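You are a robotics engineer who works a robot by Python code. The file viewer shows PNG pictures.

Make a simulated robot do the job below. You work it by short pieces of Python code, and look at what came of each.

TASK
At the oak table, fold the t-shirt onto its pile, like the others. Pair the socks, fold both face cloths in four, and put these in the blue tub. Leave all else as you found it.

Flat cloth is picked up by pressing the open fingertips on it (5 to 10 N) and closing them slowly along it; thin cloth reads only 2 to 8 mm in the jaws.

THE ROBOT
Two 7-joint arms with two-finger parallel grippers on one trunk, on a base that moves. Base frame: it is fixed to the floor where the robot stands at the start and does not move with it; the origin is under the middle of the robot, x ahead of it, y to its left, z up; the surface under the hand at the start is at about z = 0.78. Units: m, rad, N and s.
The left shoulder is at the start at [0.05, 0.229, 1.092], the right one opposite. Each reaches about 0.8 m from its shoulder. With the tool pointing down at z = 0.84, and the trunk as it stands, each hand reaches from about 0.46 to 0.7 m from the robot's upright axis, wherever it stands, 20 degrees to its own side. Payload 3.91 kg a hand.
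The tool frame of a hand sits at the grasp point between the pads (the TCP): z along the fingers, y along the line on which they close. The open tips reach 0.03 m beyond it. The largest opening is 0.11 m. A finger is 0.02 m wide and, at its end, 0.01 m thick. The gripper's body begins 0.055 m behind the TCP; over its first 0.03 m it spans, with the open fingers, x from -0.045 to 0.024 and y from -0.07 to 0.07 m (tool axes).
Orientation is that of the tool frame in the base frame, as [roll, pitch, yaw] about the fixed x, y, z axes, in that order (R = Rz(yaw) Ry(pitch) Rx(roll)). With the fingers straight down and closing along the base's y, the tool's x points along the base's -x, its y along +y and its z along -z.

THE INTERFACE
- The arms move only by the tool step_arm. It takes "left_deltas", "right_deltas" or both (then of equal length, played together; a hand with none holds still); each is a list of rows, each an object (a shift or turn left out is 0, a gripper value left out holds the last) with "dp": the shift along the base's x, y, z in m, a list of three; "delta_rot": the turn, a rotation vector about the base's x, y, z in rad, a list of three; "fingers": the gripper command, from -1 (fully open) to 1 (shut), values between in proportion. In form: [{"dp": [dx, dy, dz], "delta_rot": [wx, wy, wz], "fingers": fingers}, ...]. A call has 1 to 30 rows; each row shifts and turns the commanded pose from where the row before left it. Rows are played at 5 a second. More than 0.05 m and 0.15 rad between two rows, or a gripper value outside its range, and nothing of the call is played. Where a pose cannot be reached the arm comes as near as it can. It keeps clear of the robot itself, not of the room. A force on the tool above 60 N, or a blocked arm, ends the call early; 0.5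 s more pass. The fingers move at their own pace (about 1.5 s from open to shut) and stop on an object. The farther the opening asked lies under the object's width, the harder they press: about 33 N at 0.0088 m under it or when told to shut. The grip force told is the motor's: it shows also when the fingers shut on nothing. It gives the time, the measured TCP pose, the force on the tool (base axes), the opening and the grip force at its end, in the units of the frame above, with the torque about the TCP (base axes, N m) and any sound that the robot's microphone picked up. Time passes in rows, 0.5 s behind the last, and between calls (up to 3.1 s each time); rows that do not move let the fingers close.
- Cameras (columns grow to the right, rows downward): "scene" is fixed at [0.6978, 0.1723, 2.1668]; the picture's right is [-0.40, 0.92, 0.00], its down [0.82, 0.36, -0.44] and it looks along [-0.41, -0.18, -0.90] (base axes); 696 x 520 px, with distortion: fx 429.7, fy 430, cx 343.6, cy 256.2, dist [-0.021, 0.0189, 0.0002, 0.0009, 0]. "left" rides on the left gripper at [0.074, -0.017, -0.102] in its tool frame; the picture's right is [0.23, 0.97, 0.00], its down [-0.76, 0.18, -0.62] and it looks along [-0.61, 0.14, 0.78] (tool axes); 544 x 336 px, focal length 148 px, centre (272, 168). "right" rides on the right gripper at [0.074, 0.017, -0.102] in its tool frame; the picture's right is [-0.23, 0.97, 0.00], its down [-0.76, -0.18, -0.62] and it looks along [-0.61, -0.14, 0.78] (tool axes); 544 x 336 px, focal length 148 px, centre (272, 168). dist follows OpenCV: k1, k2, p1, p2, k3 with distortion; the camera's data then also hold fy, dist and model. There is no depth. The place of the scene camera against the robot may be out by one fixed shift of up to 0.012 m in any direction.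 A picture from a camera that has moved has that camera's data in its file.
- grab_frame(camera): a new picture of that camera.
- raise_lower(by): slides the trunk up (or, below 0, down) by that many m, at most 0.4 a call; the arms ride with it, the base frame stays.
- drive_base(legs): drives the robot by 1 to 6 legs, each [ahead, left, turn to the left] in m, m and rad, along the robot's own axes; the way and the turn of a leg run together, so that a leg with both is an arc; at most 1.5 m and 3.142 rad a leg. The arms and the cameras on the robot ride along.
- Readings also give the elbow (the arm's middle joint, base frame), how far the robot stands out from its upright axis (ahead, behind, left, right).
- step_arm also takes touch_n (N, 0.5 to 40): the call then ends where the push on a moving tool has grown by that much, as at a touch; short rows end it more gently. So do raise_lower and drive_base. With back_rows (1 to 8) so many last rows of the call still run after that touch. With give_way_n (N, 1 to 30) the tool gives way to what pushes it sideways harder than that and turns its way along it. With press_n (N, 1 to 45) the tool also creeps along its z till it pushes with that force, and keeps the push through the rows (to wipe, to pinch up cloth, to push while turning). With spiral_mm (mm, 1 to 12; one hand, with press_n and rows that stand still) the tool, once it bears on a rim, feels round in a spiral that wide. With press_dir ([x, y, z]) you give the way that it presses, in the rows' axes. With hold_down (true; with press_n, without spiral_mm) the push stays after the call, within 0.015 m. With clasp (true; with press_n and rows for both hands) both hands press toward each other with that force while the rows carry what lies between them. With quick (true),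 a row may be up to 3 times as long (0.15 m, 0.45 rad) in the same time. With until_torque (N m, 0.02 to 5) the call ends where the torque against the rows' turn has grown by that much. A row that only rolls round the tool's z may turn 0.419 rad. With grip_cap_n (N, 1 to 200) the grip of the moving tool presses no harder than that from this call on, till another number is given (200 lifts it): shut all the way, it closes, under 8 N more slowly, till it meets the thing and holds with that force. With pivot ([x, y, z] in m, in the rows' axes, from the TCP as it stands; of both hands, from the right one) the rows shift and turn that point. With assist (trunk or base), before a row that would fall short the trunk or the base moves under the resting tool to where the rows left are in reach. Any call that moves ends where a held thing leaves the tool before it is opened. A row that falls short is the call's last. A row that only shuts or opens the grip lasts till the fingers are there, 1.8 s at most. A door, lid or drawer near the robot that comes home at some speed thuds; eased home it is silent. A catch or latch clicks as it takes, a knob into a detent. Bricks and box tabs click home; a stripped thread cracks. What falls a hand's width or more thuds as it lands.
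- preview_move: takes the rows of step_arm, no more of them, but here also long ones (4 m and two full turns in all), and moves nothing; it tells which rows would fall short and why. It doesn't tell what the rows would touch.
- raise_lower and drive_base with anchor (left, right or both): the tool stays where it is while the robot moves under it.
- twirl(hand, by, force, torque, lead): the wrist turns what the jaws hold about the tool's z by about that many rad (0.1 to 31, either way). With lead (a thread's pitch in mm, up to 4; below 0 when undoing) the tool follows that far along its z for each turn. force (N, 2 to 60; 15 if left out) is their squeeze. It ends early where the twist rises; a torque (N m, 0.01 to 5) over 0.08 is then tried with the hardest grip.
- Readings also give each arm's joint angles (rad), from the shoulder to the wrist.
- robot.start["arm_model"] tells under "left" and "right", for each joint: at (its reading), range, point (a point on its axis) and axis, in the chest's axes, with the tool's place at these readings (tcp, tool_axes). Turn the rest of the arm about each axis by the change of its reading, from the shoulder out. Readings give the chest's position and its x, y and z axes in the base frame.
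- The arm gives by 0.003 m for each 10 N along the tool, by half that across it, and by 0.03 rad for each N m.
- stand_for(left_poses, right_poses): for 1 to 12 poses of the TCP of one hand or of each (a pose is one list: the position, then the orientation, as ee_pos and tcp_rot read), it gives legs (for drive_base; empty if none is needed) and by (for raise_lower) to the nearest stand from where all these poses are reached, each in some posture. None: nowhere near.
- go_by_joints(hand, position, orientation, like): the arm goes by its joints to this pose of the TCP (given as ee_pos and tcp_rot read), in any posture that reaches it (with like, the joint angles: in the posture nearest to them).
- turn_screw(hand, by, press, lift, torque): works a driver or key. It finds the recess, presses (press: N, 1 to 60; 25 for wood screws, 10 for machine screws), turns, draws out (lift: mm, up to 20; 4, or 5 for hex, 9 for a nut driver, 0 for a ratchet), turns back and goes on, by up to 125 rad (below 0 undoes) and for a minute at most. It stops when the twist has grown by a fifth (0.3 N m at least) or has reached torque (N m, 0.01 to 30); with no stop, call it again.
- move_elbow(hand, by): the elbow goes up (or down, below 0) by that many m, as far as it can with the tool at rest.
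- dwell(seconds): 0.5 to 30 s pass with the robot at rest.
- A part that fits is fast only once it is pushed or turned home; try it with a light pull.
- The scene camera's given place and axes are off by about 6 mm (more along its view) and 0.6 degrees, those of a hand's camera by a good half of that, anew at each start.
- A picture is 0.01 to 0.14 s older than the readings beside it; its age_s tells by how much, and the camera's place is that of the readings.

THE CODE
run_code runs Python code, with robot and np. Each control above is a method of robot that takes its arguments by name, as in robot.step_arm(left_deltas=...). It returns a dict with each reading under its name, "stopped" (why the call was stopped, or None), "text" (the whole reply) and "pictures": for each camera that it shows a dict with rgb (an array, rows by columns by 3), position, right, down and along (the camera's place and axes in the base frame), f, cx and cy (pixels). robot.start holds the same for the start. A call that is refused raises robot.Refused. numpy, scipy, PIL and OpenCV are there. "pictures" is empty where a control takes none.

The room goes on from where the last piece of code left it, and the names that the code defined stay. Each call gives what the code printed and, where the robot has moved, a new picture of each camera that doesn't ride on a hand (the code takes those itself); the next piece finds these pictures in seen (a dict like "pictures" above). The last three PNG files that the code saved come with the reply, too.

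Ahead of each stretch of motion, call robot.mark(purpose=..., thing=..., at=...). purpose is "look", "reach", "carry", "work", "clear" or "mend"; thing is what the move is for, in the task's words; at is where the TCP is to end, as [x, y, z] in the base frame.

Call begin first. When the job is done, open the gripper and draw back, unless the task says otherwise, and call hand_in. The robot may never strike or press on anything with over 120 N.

Request:
begin()

```text
The code runs in /workdir/runs/start0.
time_s: 0.0
left_ee_pos: [0.4152, -0.0473, 0.9871]
left_tcp_rot: [-3.138, -0.002, -3.135]
left_contact_force: [0.0, 0.0, 0.0]
left_moment: [0.0, 0.0, 0.0]
left_grip_width: 0.11
left_finger_force: 0.0
left_joint angles: [1.663, 0.112, -1.412, 1.541, -1.48, 1.738, -1.689]
left_elbow: [0.3591, 0.2439, 1.124]
right_ee_pos: [0.3881, -0.421, 1.0063]
right_tcp_rot: [-3.138, 0.005, 3.14]
right_contact_force: [0.0, 0.0, 0.0]
right_moment: [0.0, 0.0, 0.0]
right_grip_width: 0.11
right_finger_force: 0.2
right_joint angles: [-0.258, 1.977, 0.309, 1.841, 1.951, -1.492, 0.374]
right_elbow: [0.101, -0.5109, 1.212]
trunk travel left (down, up): [-0.312, 0.191]
robot x, y, heading: [0.0022, -0.0027, 0.004]
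stands out: [0.46, 0.3, 0.3, 0.58]
chest position: [0.0, 0.0001, 1.0925]
chest axes: [[1.0, 0.0, 0.0], [0.0, 1.0, 0.0], [0.0, 0.0, 1.0]]
at 0 s; pictures: scene
```

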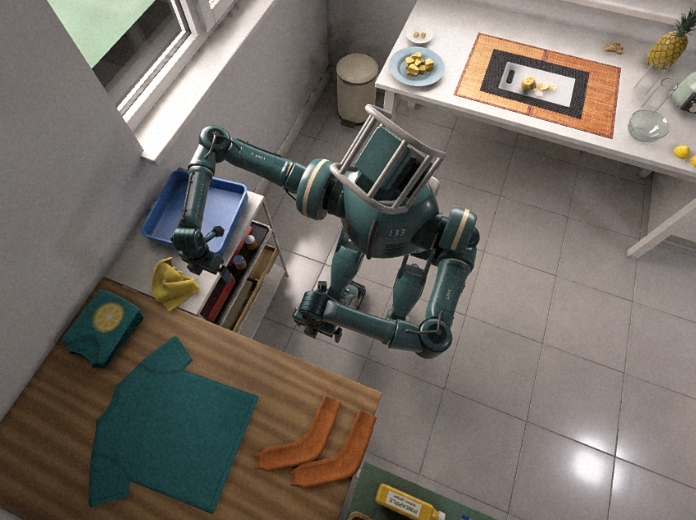

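```python
from PIL import Image
import cv2, json
print(robot.start.keys())
print({k:v for k,v in robot.start.items() if k not in ('pictures','text')})
sc=robot.start['pictures']['scene']
print({k:v for k,v in sc.items() if k!='rgb'})
def save(p,name,scale=2,crop=None):
    im=p['rgb'] if isinstance(p,dict) else p
    if crop: im=im[crop[1]:crop[3],crop[0]:crop[2]]
    im=cv2.resize(np.asarray(im),None,fx=scale,fy=scale,interpolation=cv2.INTER_CUBIC)
    Image.fromarray(im).save(name)
save(sc,'s.png',3,(0,130,480,520))
L=robot.grab_frame(camera='left'); R=robot.grab_frame(camera='right')
print(L.keys())
save(L['pictures']['left'],'l.png',2.5); save(R['pictures']['right'],'r.png',2.5)
print({k:v for k,v in L['pictures']['left'].items() if k!='rgb'})
```

```text
dict_keys(['stopped', 'text', 'time_s', 'left_ee_pos', 'left_tcp_rot', 'left_contact_force', 'left_moment', 'left_grip_width', 'left_finger_force', 'left_joint angles', 'left_elbow', 'right_ee_pos', 'right_tcp_rot', 'right_contact_force', 'right_moment', 'right_grip_width', 'right_finger_force', 'right_joint angles', 'right_elbow', 'trunk travel left (down, up)', 'robot x, y, heading', 'stands out', 'chest position', 'chest axes', 'pictures', 'arm_model'])
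{'stopped': None, 'time_s': 0.0, 'left_ee_pos': [0.4152, -0.0473, 0.9871], 'left_tcp_rot': [-3.138, -0.002, -3.135], 'left_contact_force': [0.0, 0.0, 0.0], 'left_moment': [0.0, 0.0, 0.0], 'left_grip_width': 0.11, 'left_finger_force': 0.0, 'left_joint angles': [1.663, 0.112, -1.412, 1.541, -1.48, 1.738, -1.689], 'left_elbow': [0.3591, 0.2439, 1.124], 'right_ee_pos': [0.3881, -0.421, 1.0063], 'right_tcp_rot': [-3.138, 0.005, 3.14], 'right_contact_force': [0.0, 0.0, 0.0], 'right_moment': [0.0, 0.0, 0.0], 'right_grip_width': 0.11, 'right_finger_force': 0.2, 'right_joint angles': [-0.258, 1.977, 0.309, 1.841, 1.951, -1.492, 0.374], 'right_elbow': [0.101, -0.5109, 1.212], 'trunk travel left (down, up)': [-0.312, 0.191], 'robot x, y, heading': [0.0022, -0.0027, 0.004], 'stands out': [0.46, 0.3, 0.3, 0.58], 'chest position': [0.0, 0.0001, 1.0925], 'chest axes': [[1.0, 0.0, 0.0], [0.0, 1.0, 0.0], [0.0, 0.0, 1.0]], 'arm_model': {'left': {'at': [1.66347, 0.11118, -1.41232, 1.54113, -1.48004, 1.73852, -1.68983], 'range': [[-1.15192, 2.96706], [-0.40143, 2.56563], [-2.56563, 2.56563], [0.03491, 2.51327], [-2.86234, 2.86234], [-2.00713, 2.00713], [-3.00197, 3.00197]], 'point': [[0.05, 0.1646, 0.0], [0.05, 0.229, 0.0], [0.142, 0.2393, 0.0086], [0.3587, 0.2438, 0.0319], [0.3903, 0.1527, 0.0499], [0.4155, -0.0467, 0.0846], [0.4154, -0.0469, 0.0296]], 'axis': [[0.0, -1.0, 0.0], [-0.0926, 0.0, 0.9957], [-0.9896, -0.1109, -0.092], [0.1089, -0.1569, -0.9816], [-0.1237, 0.9777, -0.17], [0.9921, 0.1252, -0.0022], [0.0018, 0.0033, 1.0]], 'slides': [False, False, False, False, False, False, False], 'tcp': [0.4151, -0.0474, -0.1054], 'tool_axes': [[-1.0, -0.0065, 0.0019], [-0.0065, 1.0, -0.0032], [-0.0018, -0.0033, -1.0]]}, 'right': {'at': [-0.25761, 1.97728, 0.30875, 1.84045, 1.95163, -1.49226,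 0.3728], 'range': [[-1.15192, 2.96706], [-0.40143, 2.56563], [-2.56563, 2.56563], [0.03491, 2.51327], [-2.86234, 2.86234], [-2.00713, 2.00713], [-3.00197, 3.00197]], 'point': [[0.05, -0.1646, 0.0], [0.05, -0.229, 0.0], [0.0594, -0.3144, 0.0356], [0.1011, -0.5113, 0.1191], [0.1975, -0.4938, 0.1193], [0.3872, -0.4202, 0.1039], [0.3874, -0.4205, 0.0489]], 'axis': [[0.0, -1.0, 0.0], [-0.967, 0.0, 0.2547], [0.1007, -0.9185, 0.3824], [-0.0709, 0.3767, 0.9236], [0.9297, 0.3605, -0.0757], [0.362, -0.9322, 0.0055], [0.0045, -0.0041, -1.0]], 'slides': [False, False, False, False, False, False, False], 'tcp': [0.3881, -0.421, -0.0861], 'tool_axes': [[-1.0, 0.0025, -0.0045], [0.0025, 1.0, -0.0041], [0.0045, -0.0041, -1.0]]}}}
{'position': array([0.6978, 0.1723, 2.1668]), 'right': array([-0.403 ,  0.9152,  0.    ]), 'down': array([ 0.82  ,  0.3611, -0.4441]), 'along': array([-0.4064, -0.179 , -0.896 ]), 'f': 429.7, 'cx': 343.6, 'cy': 256.2, 'fy': 430.0, 'dist': array([-0.021 ,  0.0189,  0.0002,  0.0009,  0.    ]), 'model': 'radial', 'age_s': 0.072}
dict_keys(['stopped', 'text', 'taken', 'pictures'])
{'position': array([ 0.3406, -0.0652,  1.0887]), 'right': array([-0.2356,  0.9718, -0.0029]), 'down': array([0.7614, 0.1864, 0.6209]), 'along': array([ 0.6039,  0.144 , -0.7839]), 'f': 147.5, 'cx': 272.0, 'cy': 168.0, 'age_s': 0.046}
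at 0 s; pictures: s.png, l.png, r.png
```

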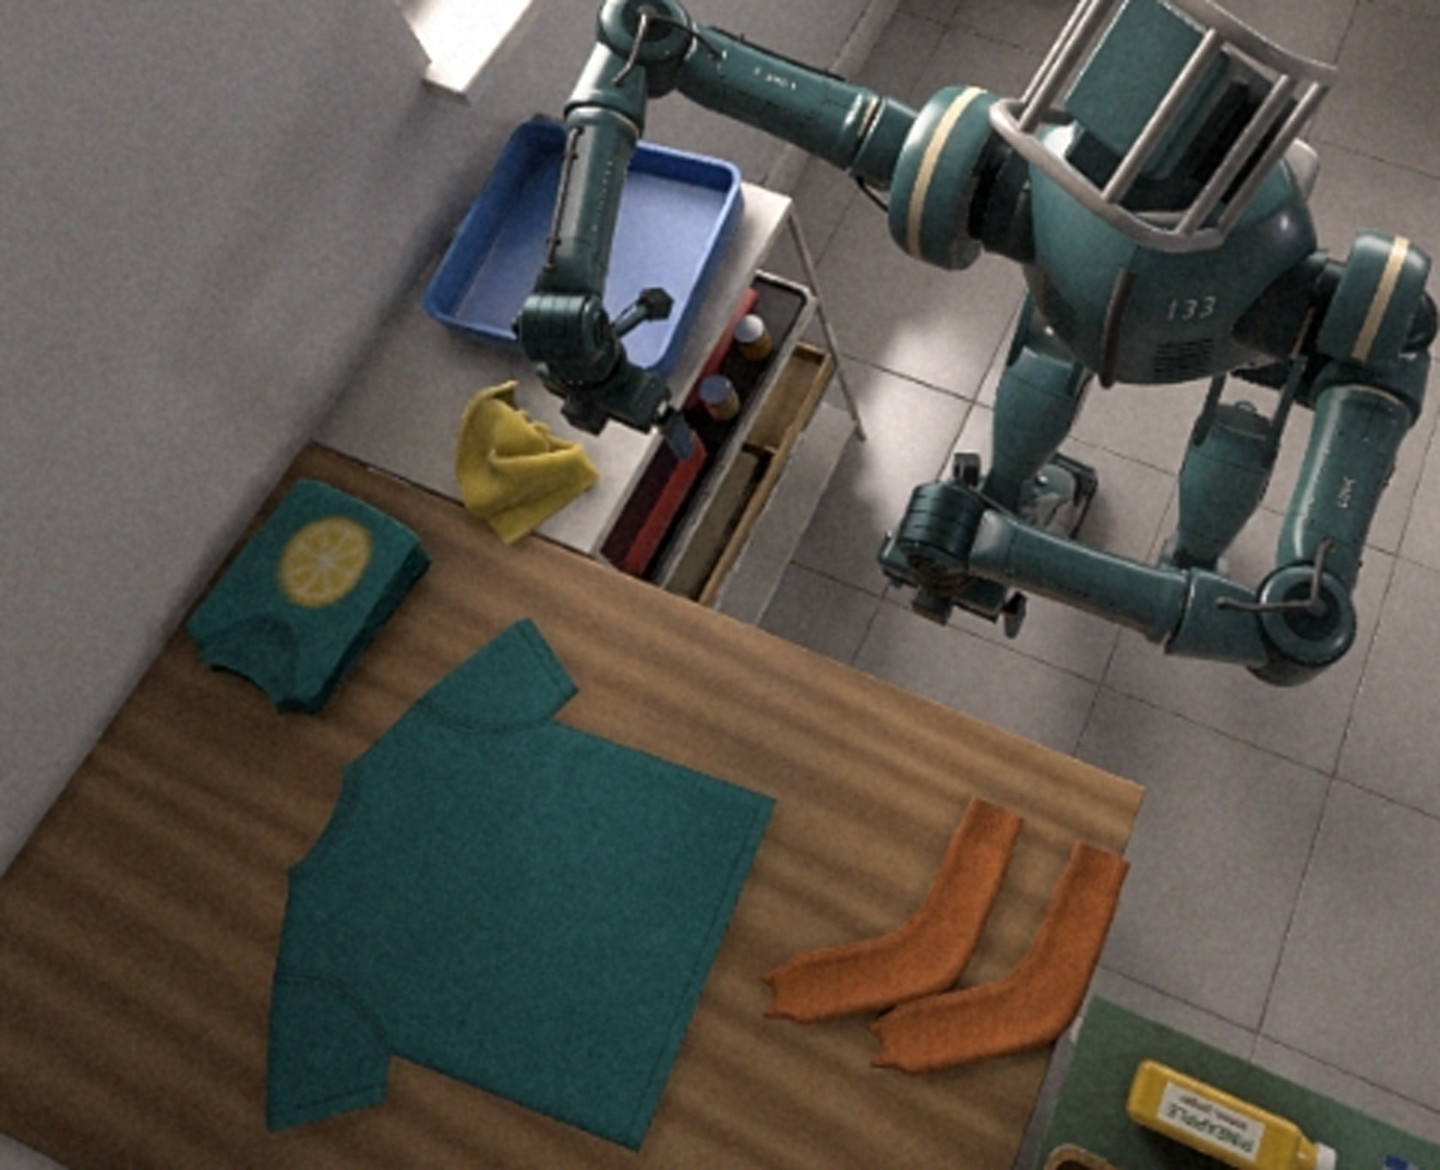

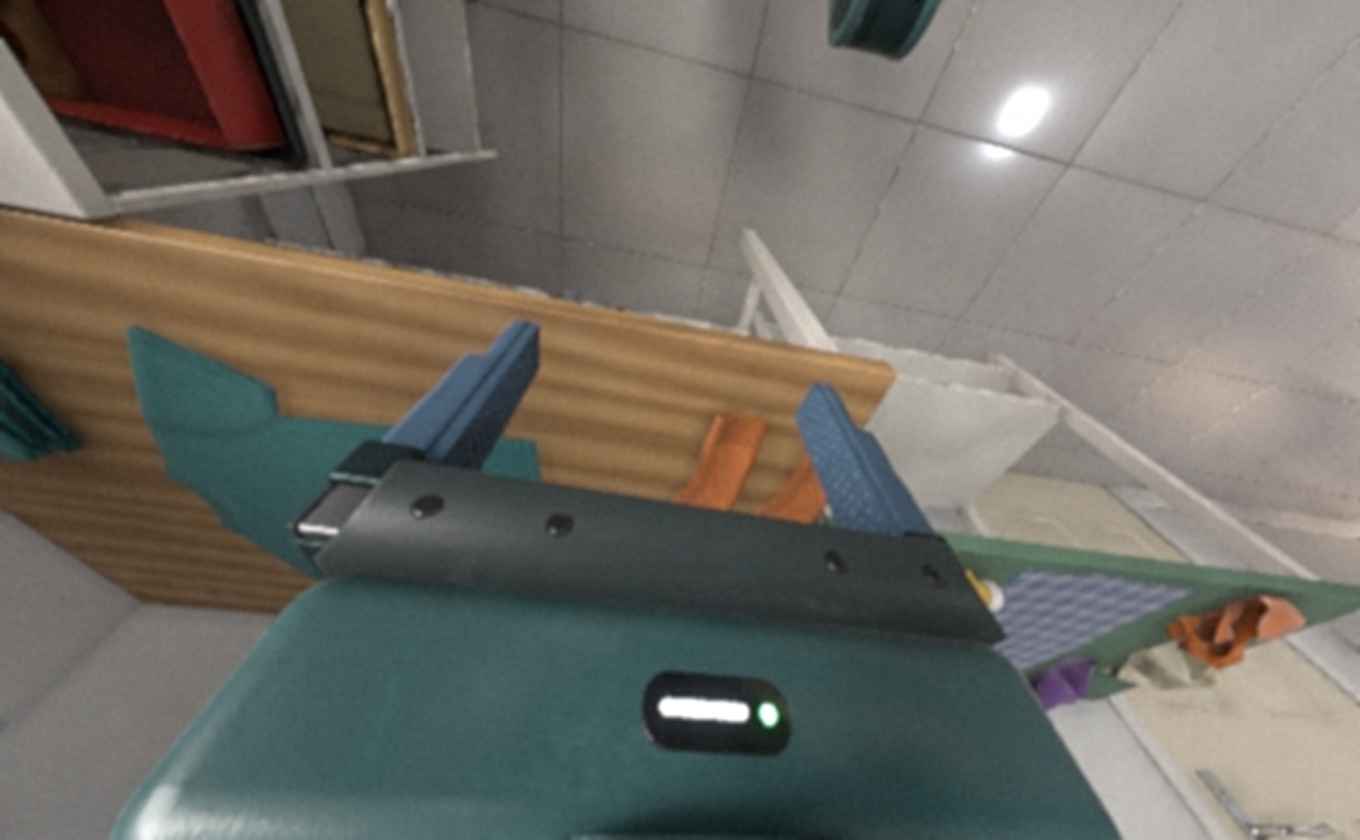

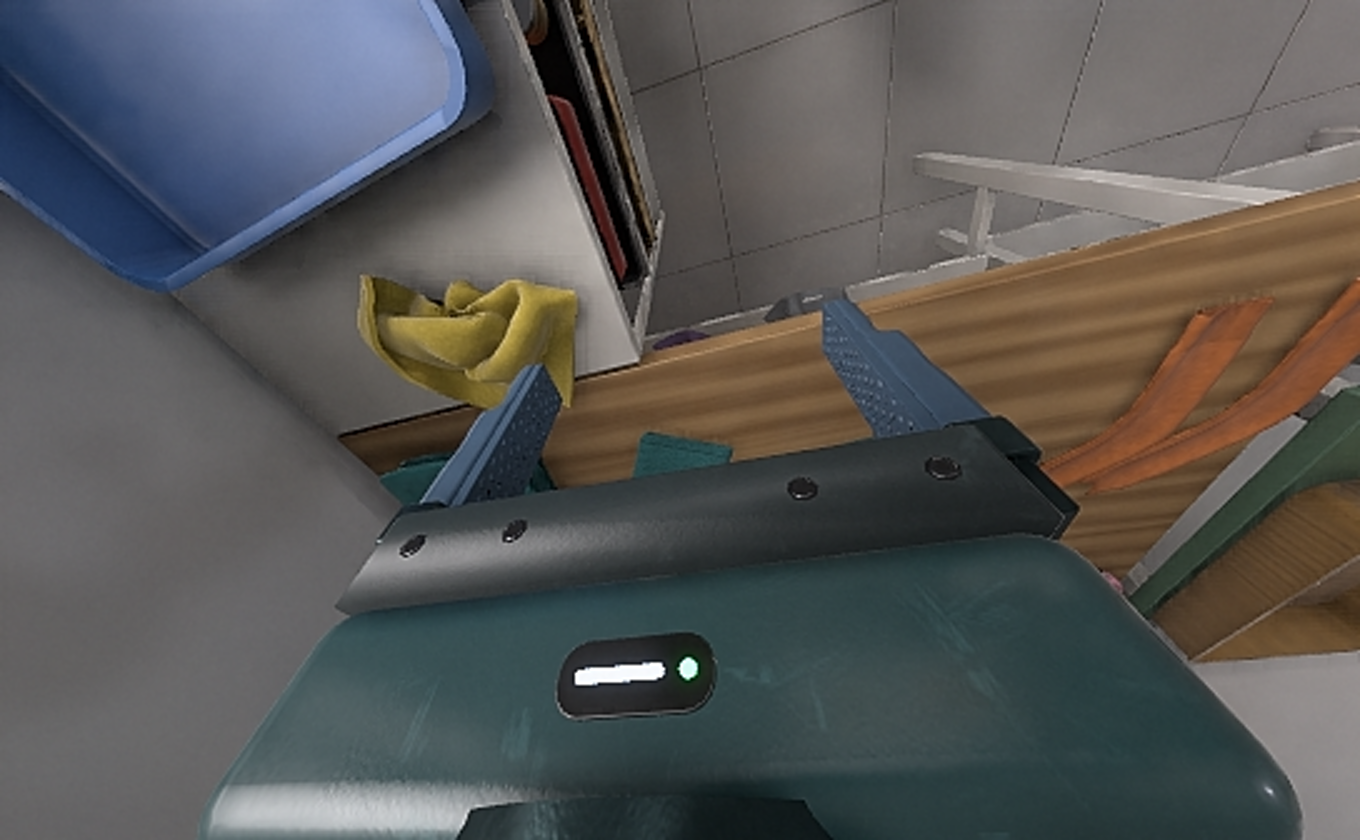

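```python
def proj(p,P):
    P=np.atleast_2d(np.asarray(P,float))-p['position']
    x=P@p['right'];y=P@p['down'];z=P@p['along']
    z=np.where(z<1e-3,1e-3,z)
    a=x/z;b=y/z
    if 'dist' in p:
        k1,k2,p1,p2,k3=p['dist'];r2=a*a+b*b
        rad=1+k1*r2+k2*r2**2+k3*r2**3
        a,b=a*rad+2*p1*a*b+p2*(r2+2*a*a), b*rad+p1*(r2+2*b*b)+2*p2*a*b
    return np.stack([p['cx']+p['f']*a,p['cy']+p.get('fy',p['f'])*b],-1)
def ray(p,u,v):
    a=(u-p['cx'])/p['f'];b=(v-p['cy'])/p.get('fy',p['f'])
    if 'dist' in p:
        K=np.array([[p['f'],0,p['cx']],[0,p['fy'],p['cy']],[0,0,1]])
        a,b=cv2.undistortPoints(np.array([[[u,v]]],float),K,np.array(p['dist']))[0,0]
    d=p['along']+a*p['right']+b*p['down']
    return d/np.linalg.norm(d)
def hit(p,u,v,z=0.78):
    d=ray(p,u,v);return p['position']+d*(z-p['position'][2])/d[2]
def ortho(p,name=None,x0=0.0,x1=1.3,y0=-1.0,y1=0.6,z=0.78,res=0.00125,grid=0.1,gain=1.0,marks=None):
    # top view: up = +x, left = +y
    xs=np.arange(x1,x0,-res);ys=np.arange(y1,y0,-res)
    X,Y=np.meshgrid(xs,ys,indexing='ij')
    uv=proj(p,np.stack([X.ravel(),Y.ravel(),np.full(X.size,z)],-1)).reshape(X.shape+(2,)).astype(np.float32)
    im=cv2.remap(np.asarray(p['rgb']),uv[...,0],uv[...,1],cv2.INTER_CUBIC)
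    im=np.clip(im.astype(float)*gain,0,255).astype(np.uint8)
    raw=im.copy()
    if grid:
        ov=im.copy()
        for x in np.arange(np.ceil(x0/grid-1e-6)*grid,x1,grid):
            r=int(round((x1-x)/res));cv2.line(ov,(0,r),(im.shape[1],r),(255,255,255),1)
        for y in np.arange(np.ceil(y0/grid-1e-6)*grid,y1,grid):
            c=int(round((y1-y)/res));cv2.line(ov,(c,0),(c,im.shape[0]),(255,255,255),1)
        im=cv2.addWeighted(ov,0.3,im,0.7,0)
        for x in np.arange(np.ceil(x0/grid-1e-6)*grid,x1,grid):
            r=int(round((x1-x)/res));cv2.putText(im,'%.2f'%x,(2,r-2),0,0.45,(255,255,0),1)
        for y in np.arange(np.ceil(y0/grid-1e-6)*grid,y1,grid):
            c=int(round((y1-y)/res));cv2.putText(im,'%.2f'%y,(c+2,12),0,0.45,(255,255,0),1)
    if marks is not None:
        for m in marks:
            cv2.drawMarker(im,(int(round((y1-m[1])/res)),int(round((x1-m[0])/res))),(255,0,0),cv2.MARKER_CROSS,12,1)
    if name: Image.fromarray(im).save(name)
    return raw
ortho(sc,'o.png',gain=1.4,x0=-0.1,x1=1.3,y0=-1.0,y1=0.7)
save(L['pictures']['left'],'l.png',6,(380,190,544,320))
save(R['pictures']['right'],'r.png',6,(130,70,350,200))
```

```text
at 0 s; pictures: o.png, l.png, r.png
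```

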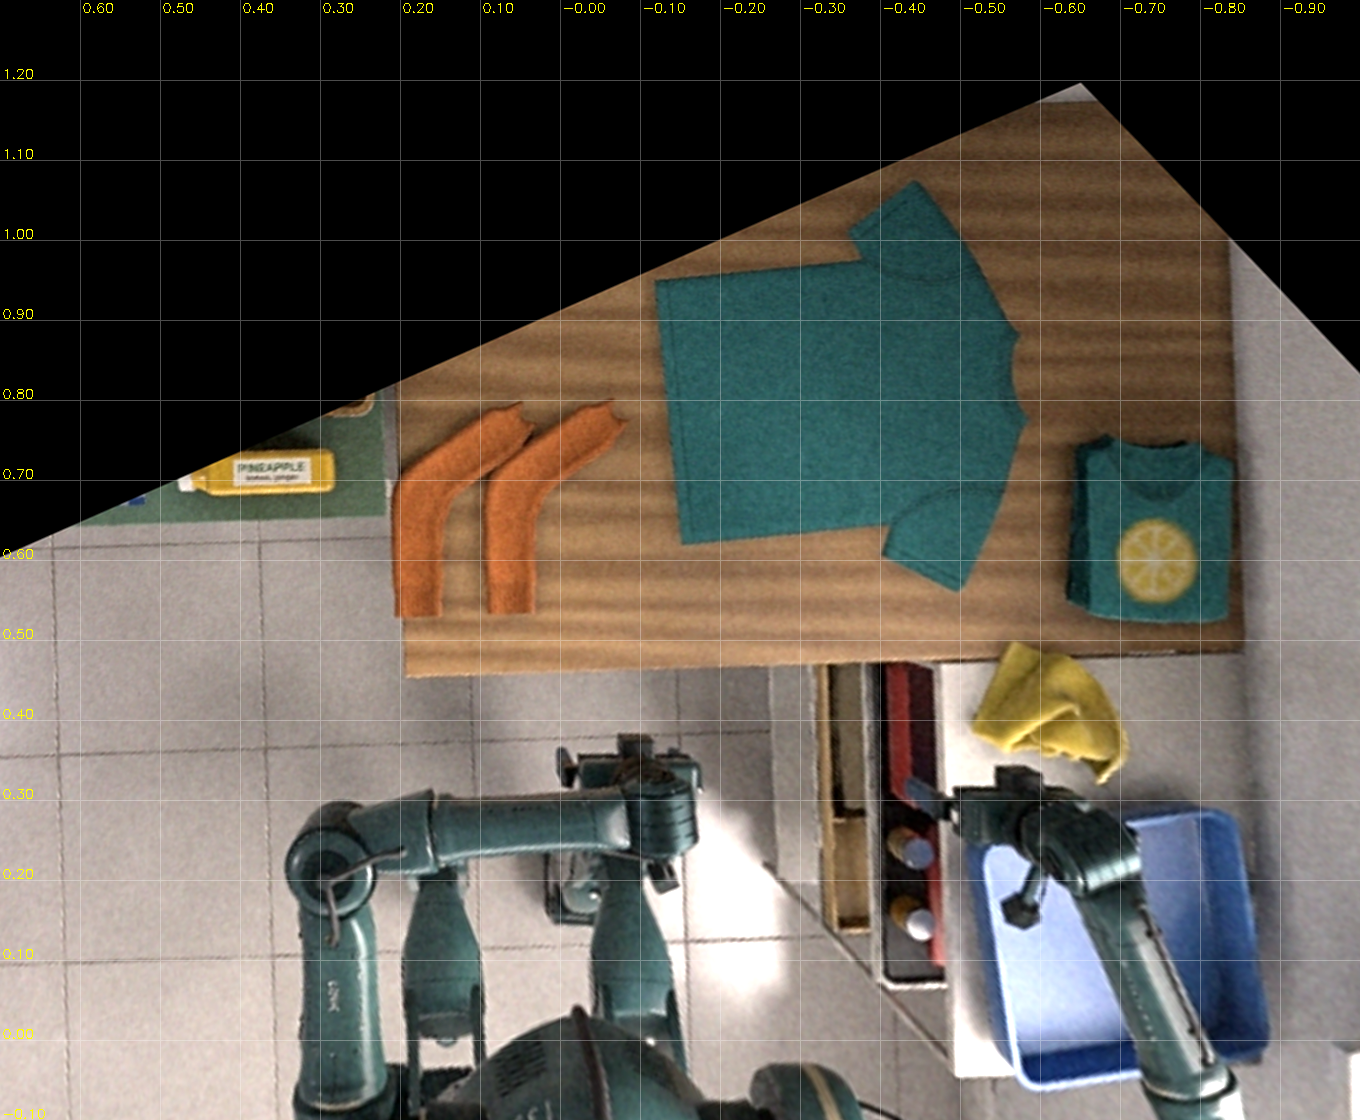

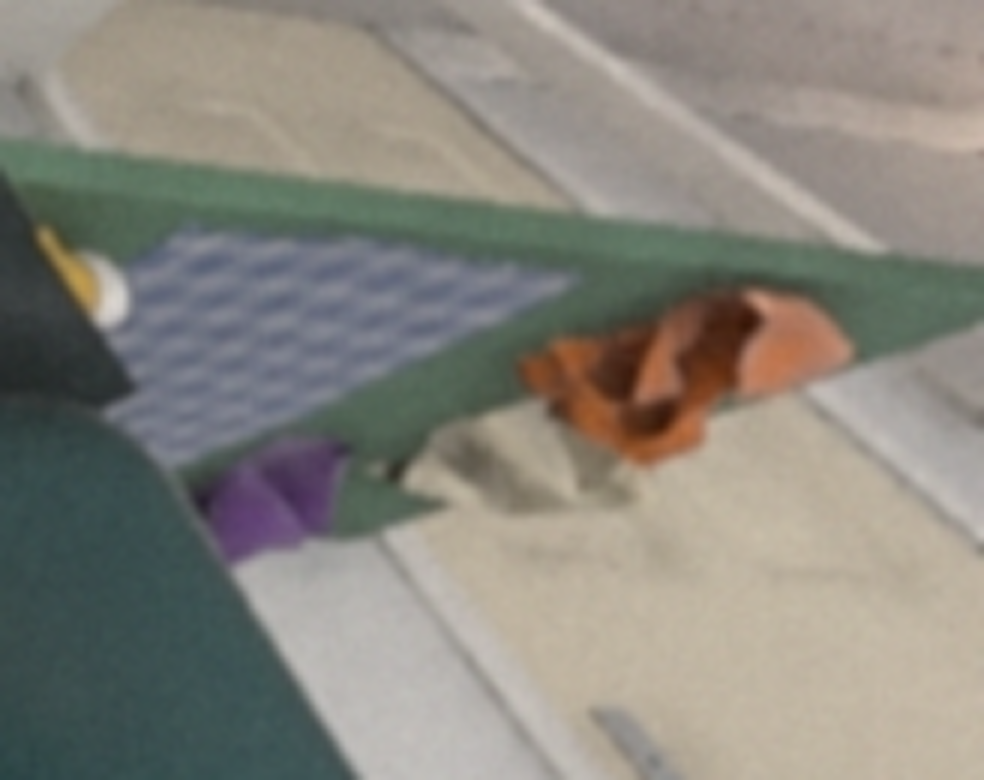

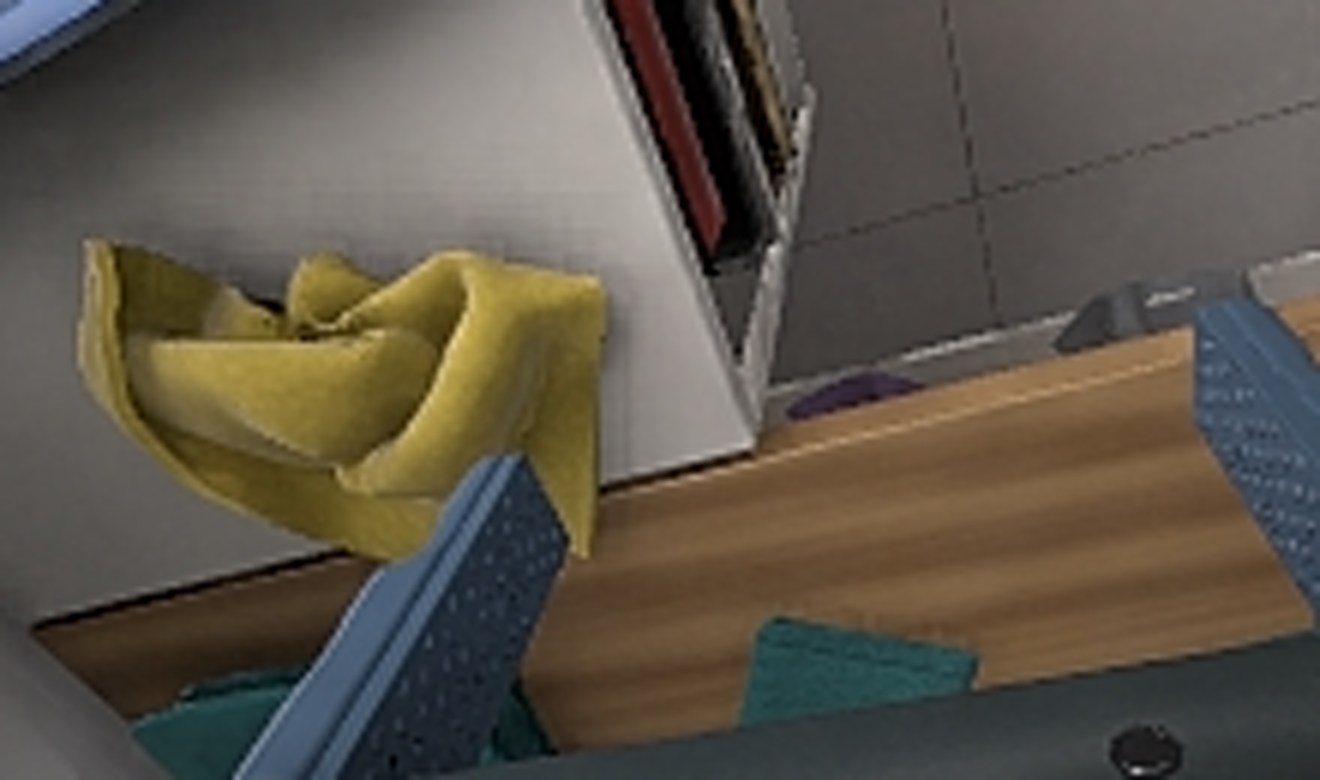

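```python
pr=R['pictures']['right'];pl=L['pictures']['left']
save(pr,'r.png',8,(400,100,544,290))
print(hit(pr,444,232), hit(pr,450,238))
ortho(pr,'o.png',gain=1.3,x0=0.2,x1=1.4,y0=-1.0,y1=0.7)
ortho(pl,'o2.png',gain=1.0,x0=0.2,x1=1.6,y0=-1.0,y1=2.0,res=0.002)
```

```text
[1.08866719 0.18397457 0.78      ] [1.15638472 0.23671904 0.78      ]
at 0 s; pictures: r.png, o.png, o2.png
```

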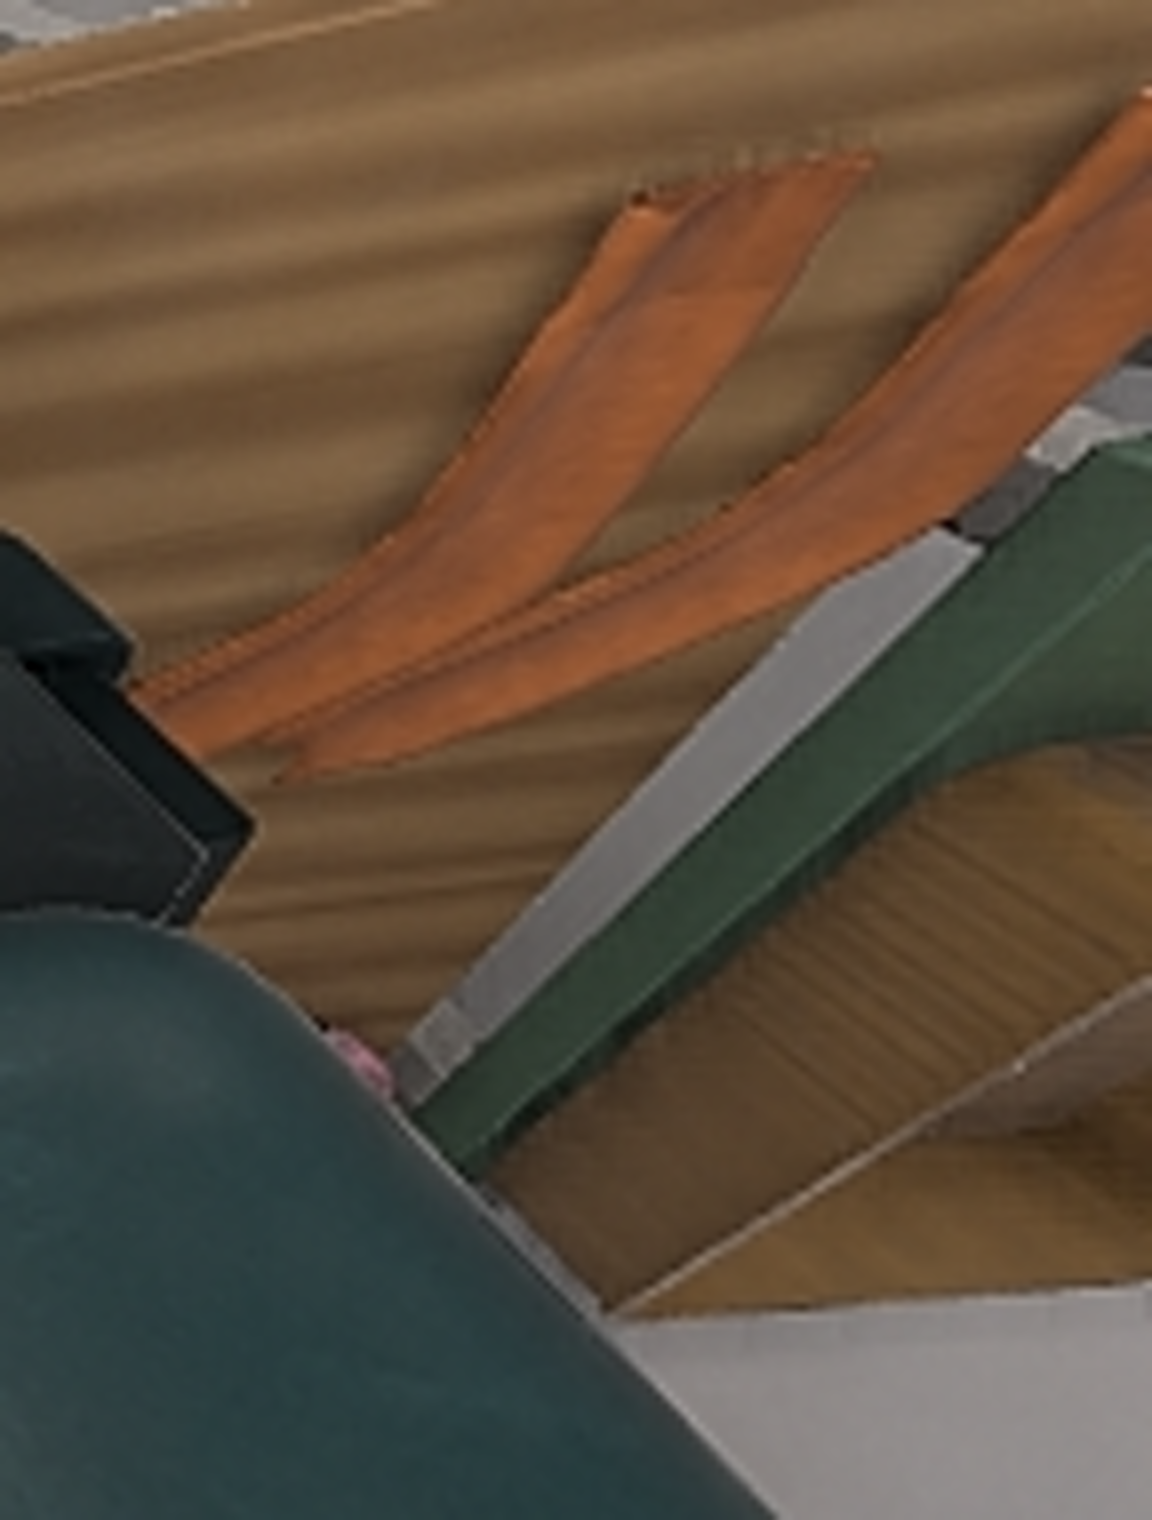

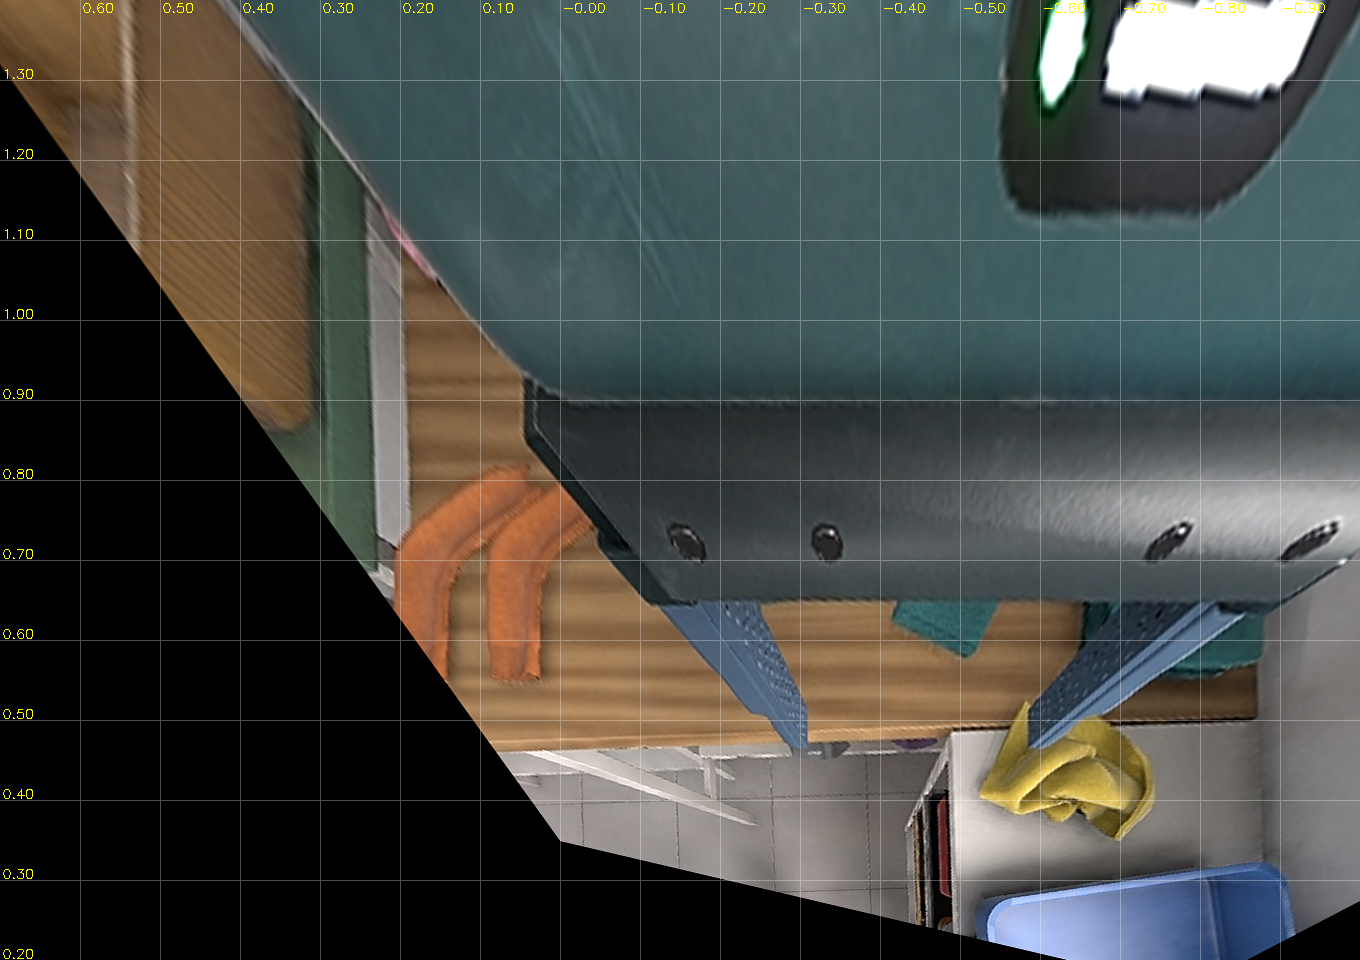

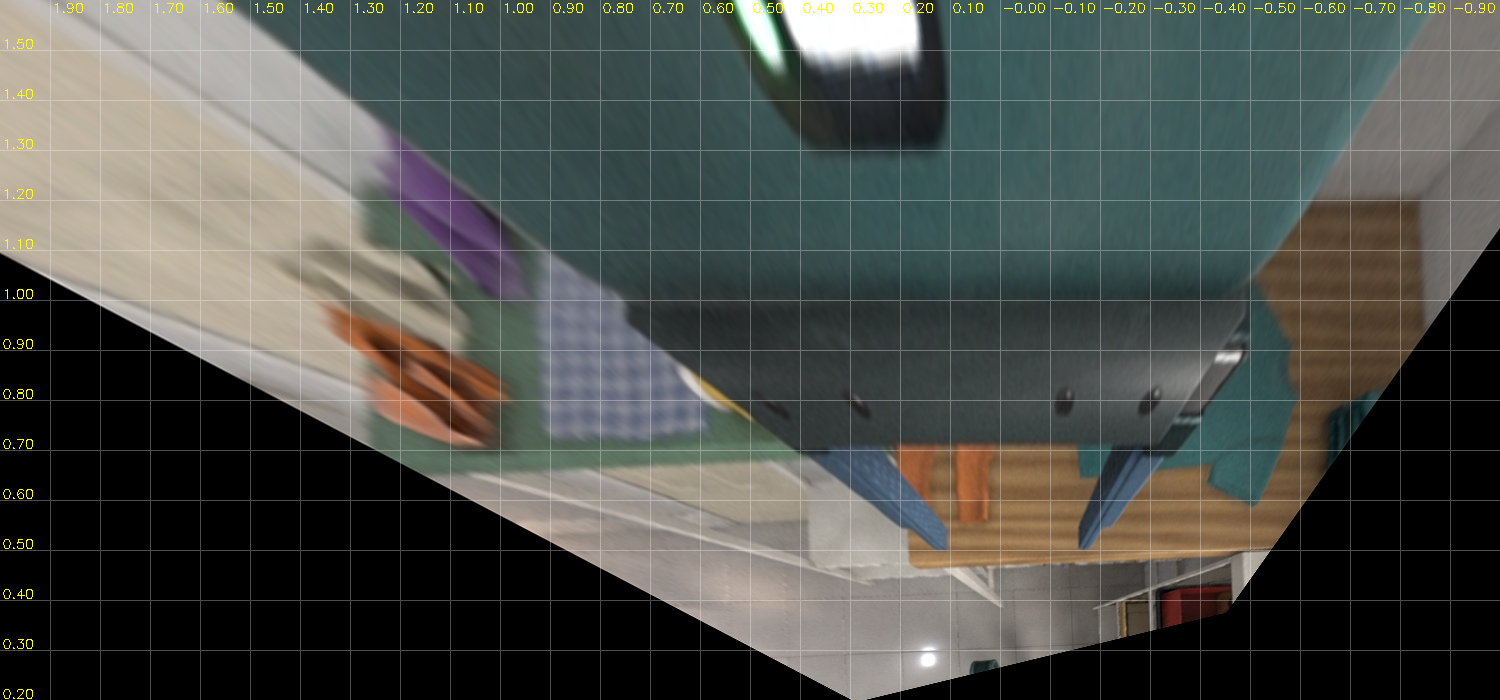

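```python
def avg(cam,n=4):
    ps=[robot.grab_frame(camera=cam)['pictures'][cam] for _ in range(n)]
    p=dict(ps[-1]);p['rgb']=np.mean([q['rgb'].astype(float) for q in ps],0).round().astype(np.uint8);return p
sc0=avg('scene',6);pl0=avg('left');pr0=avg('right')
def zoom(p,name,crop,s=6,gain=1.0,step=10,pts=None):
    x0,y0,x1,y1=crop
    im=np.asarray(p['rgb'])[y0:y1,x0:x1]
    im=cv2.resize(im,None,fx=s,fy=s,interpolation=cv2.INTER_CUBIC)
    im=np.clip(255*(im/255.)**(1/gain),0,255).astype(np.uint8)
    if step:
        for u in range(-(-x0//step)*step,x1,step):
            c=int((u-x0+0.5)*s);cv2.line(im,(c,0),(c,8),(255,255,0),1)
            if u%(2*step)==0: cv2.putText(im,str(u),(c-12,22),0,0.4,(255,255,0),1)
        for v in range(-(-y0//step)*step,y1,step):
            r=int((v-y0+0.5)*s);cv2.line(im,(0,r),(8,r),(255,255,0),1)
            if v%(2*step)==0: cv2.putText(im,str(v),(10,r+4),0,0.4,(255,255,0),1)
    if pts is not None:
        for q in proj(p,pts):
            cv2.drawMarker(im,(int((q[0]-x0+0.5)*s),int((q[1]-y0+0.5)*s)),(255,0,0),cv2.MARKER_CROSS,12,1)
    Image.fromarray(im).save(name)
from scipy.spatial.transform import Rotation as Rot
def Rm(rpy): return Rot.from_euler('xyz',rpy).as_matrix()
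st=robot.start
tips=[]
for h in ('left','right'):
    Rr=Rm(st[h+'_tcp_rot']);p=np.array(st[h+'_ee_pos'])
    for sgn in (-1,1): tips.append(p+Rr@np.array([0,sgn*0.06,0.03]))
zoom(sc0,'a.png',(50,230,370,400),4,1.5,pts=tips)
zoom(sc0,'b.png',(55,280,155,380),10,1.6)
zoom(sc0,'c.png',(140,245,215,320),12,1.3)
```

```text
at 0 s; pictures: a.png, b.png, c.png
```

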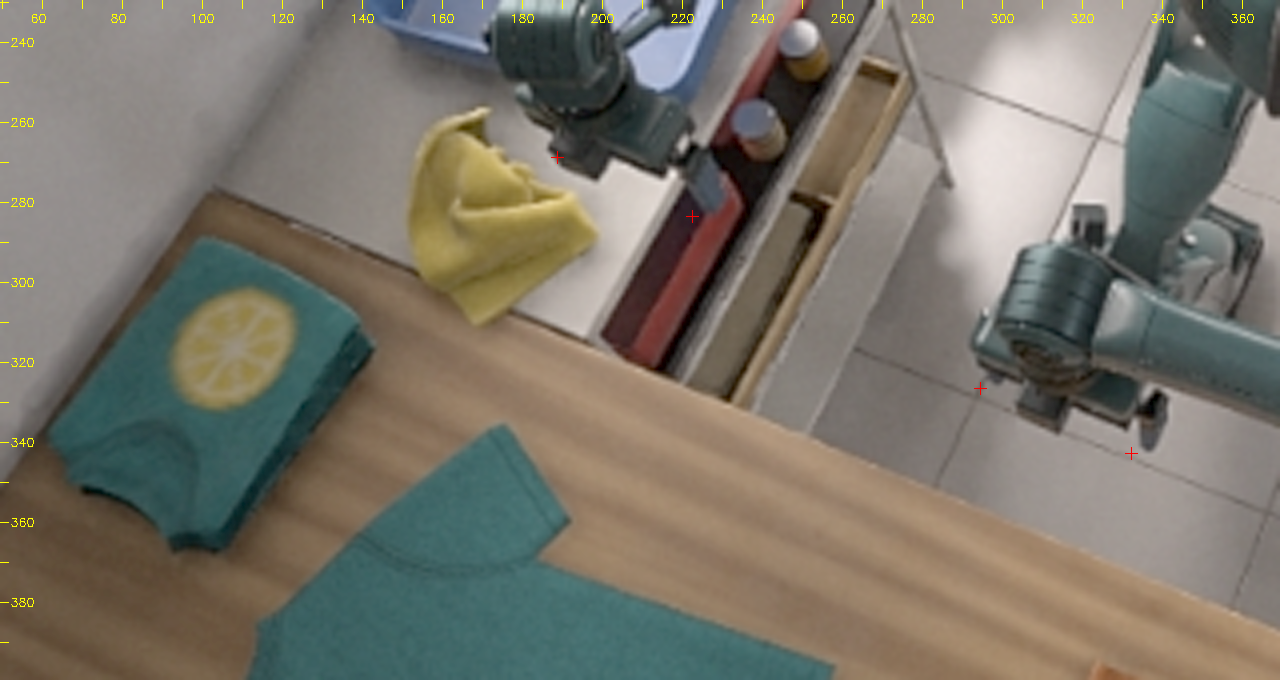

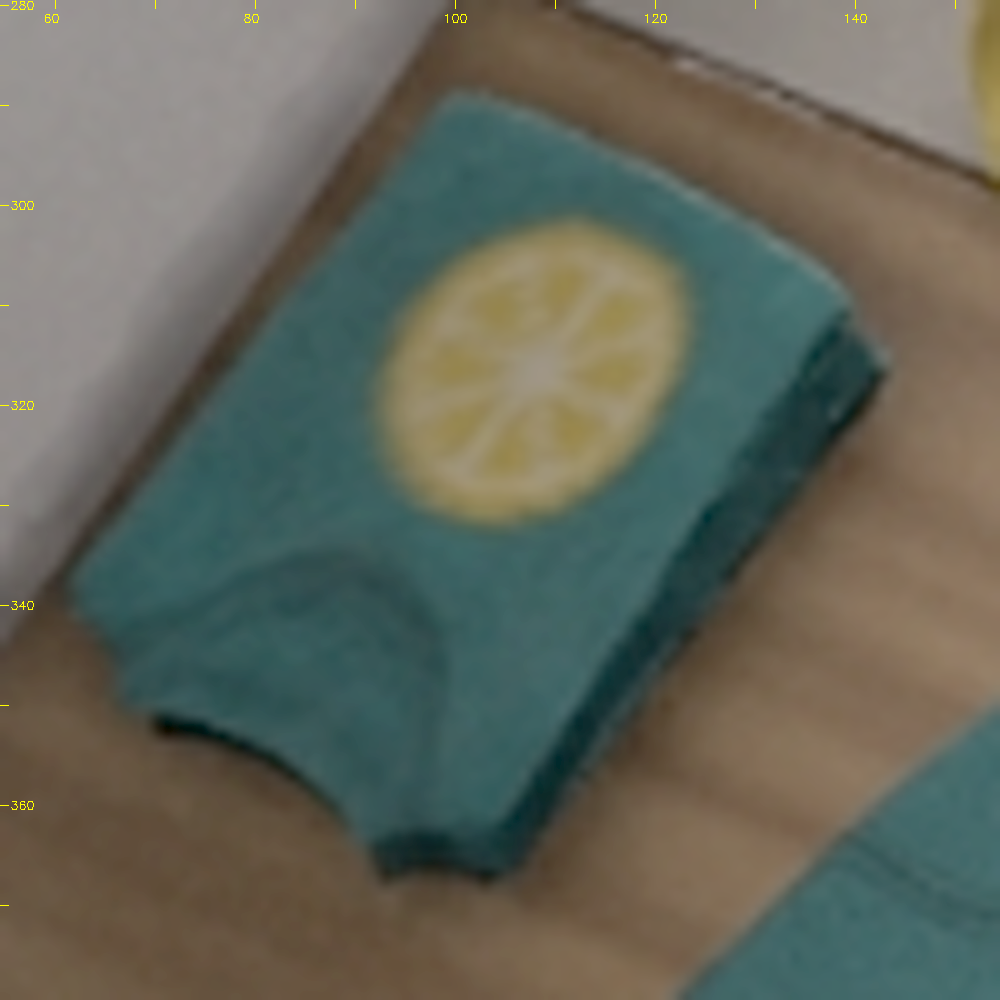

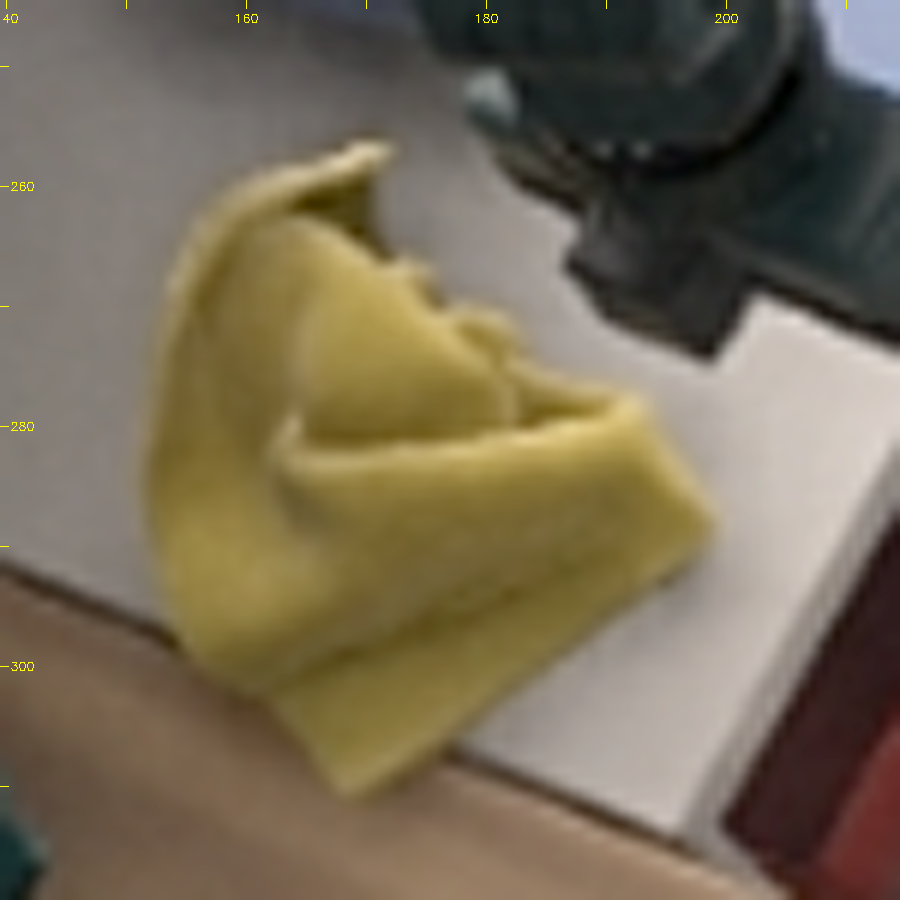

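```python
zoom(pl0,'a.png',(20,70,380,230),4,1.3)
zoom(pr0,'b.png',(120,90,544,220),3,1.3)
zoom(sc0,'c.png',(150,300,400,520),5,1.3)
```

```text
at 0 s; pictures: a.png, b.png, c.png
```

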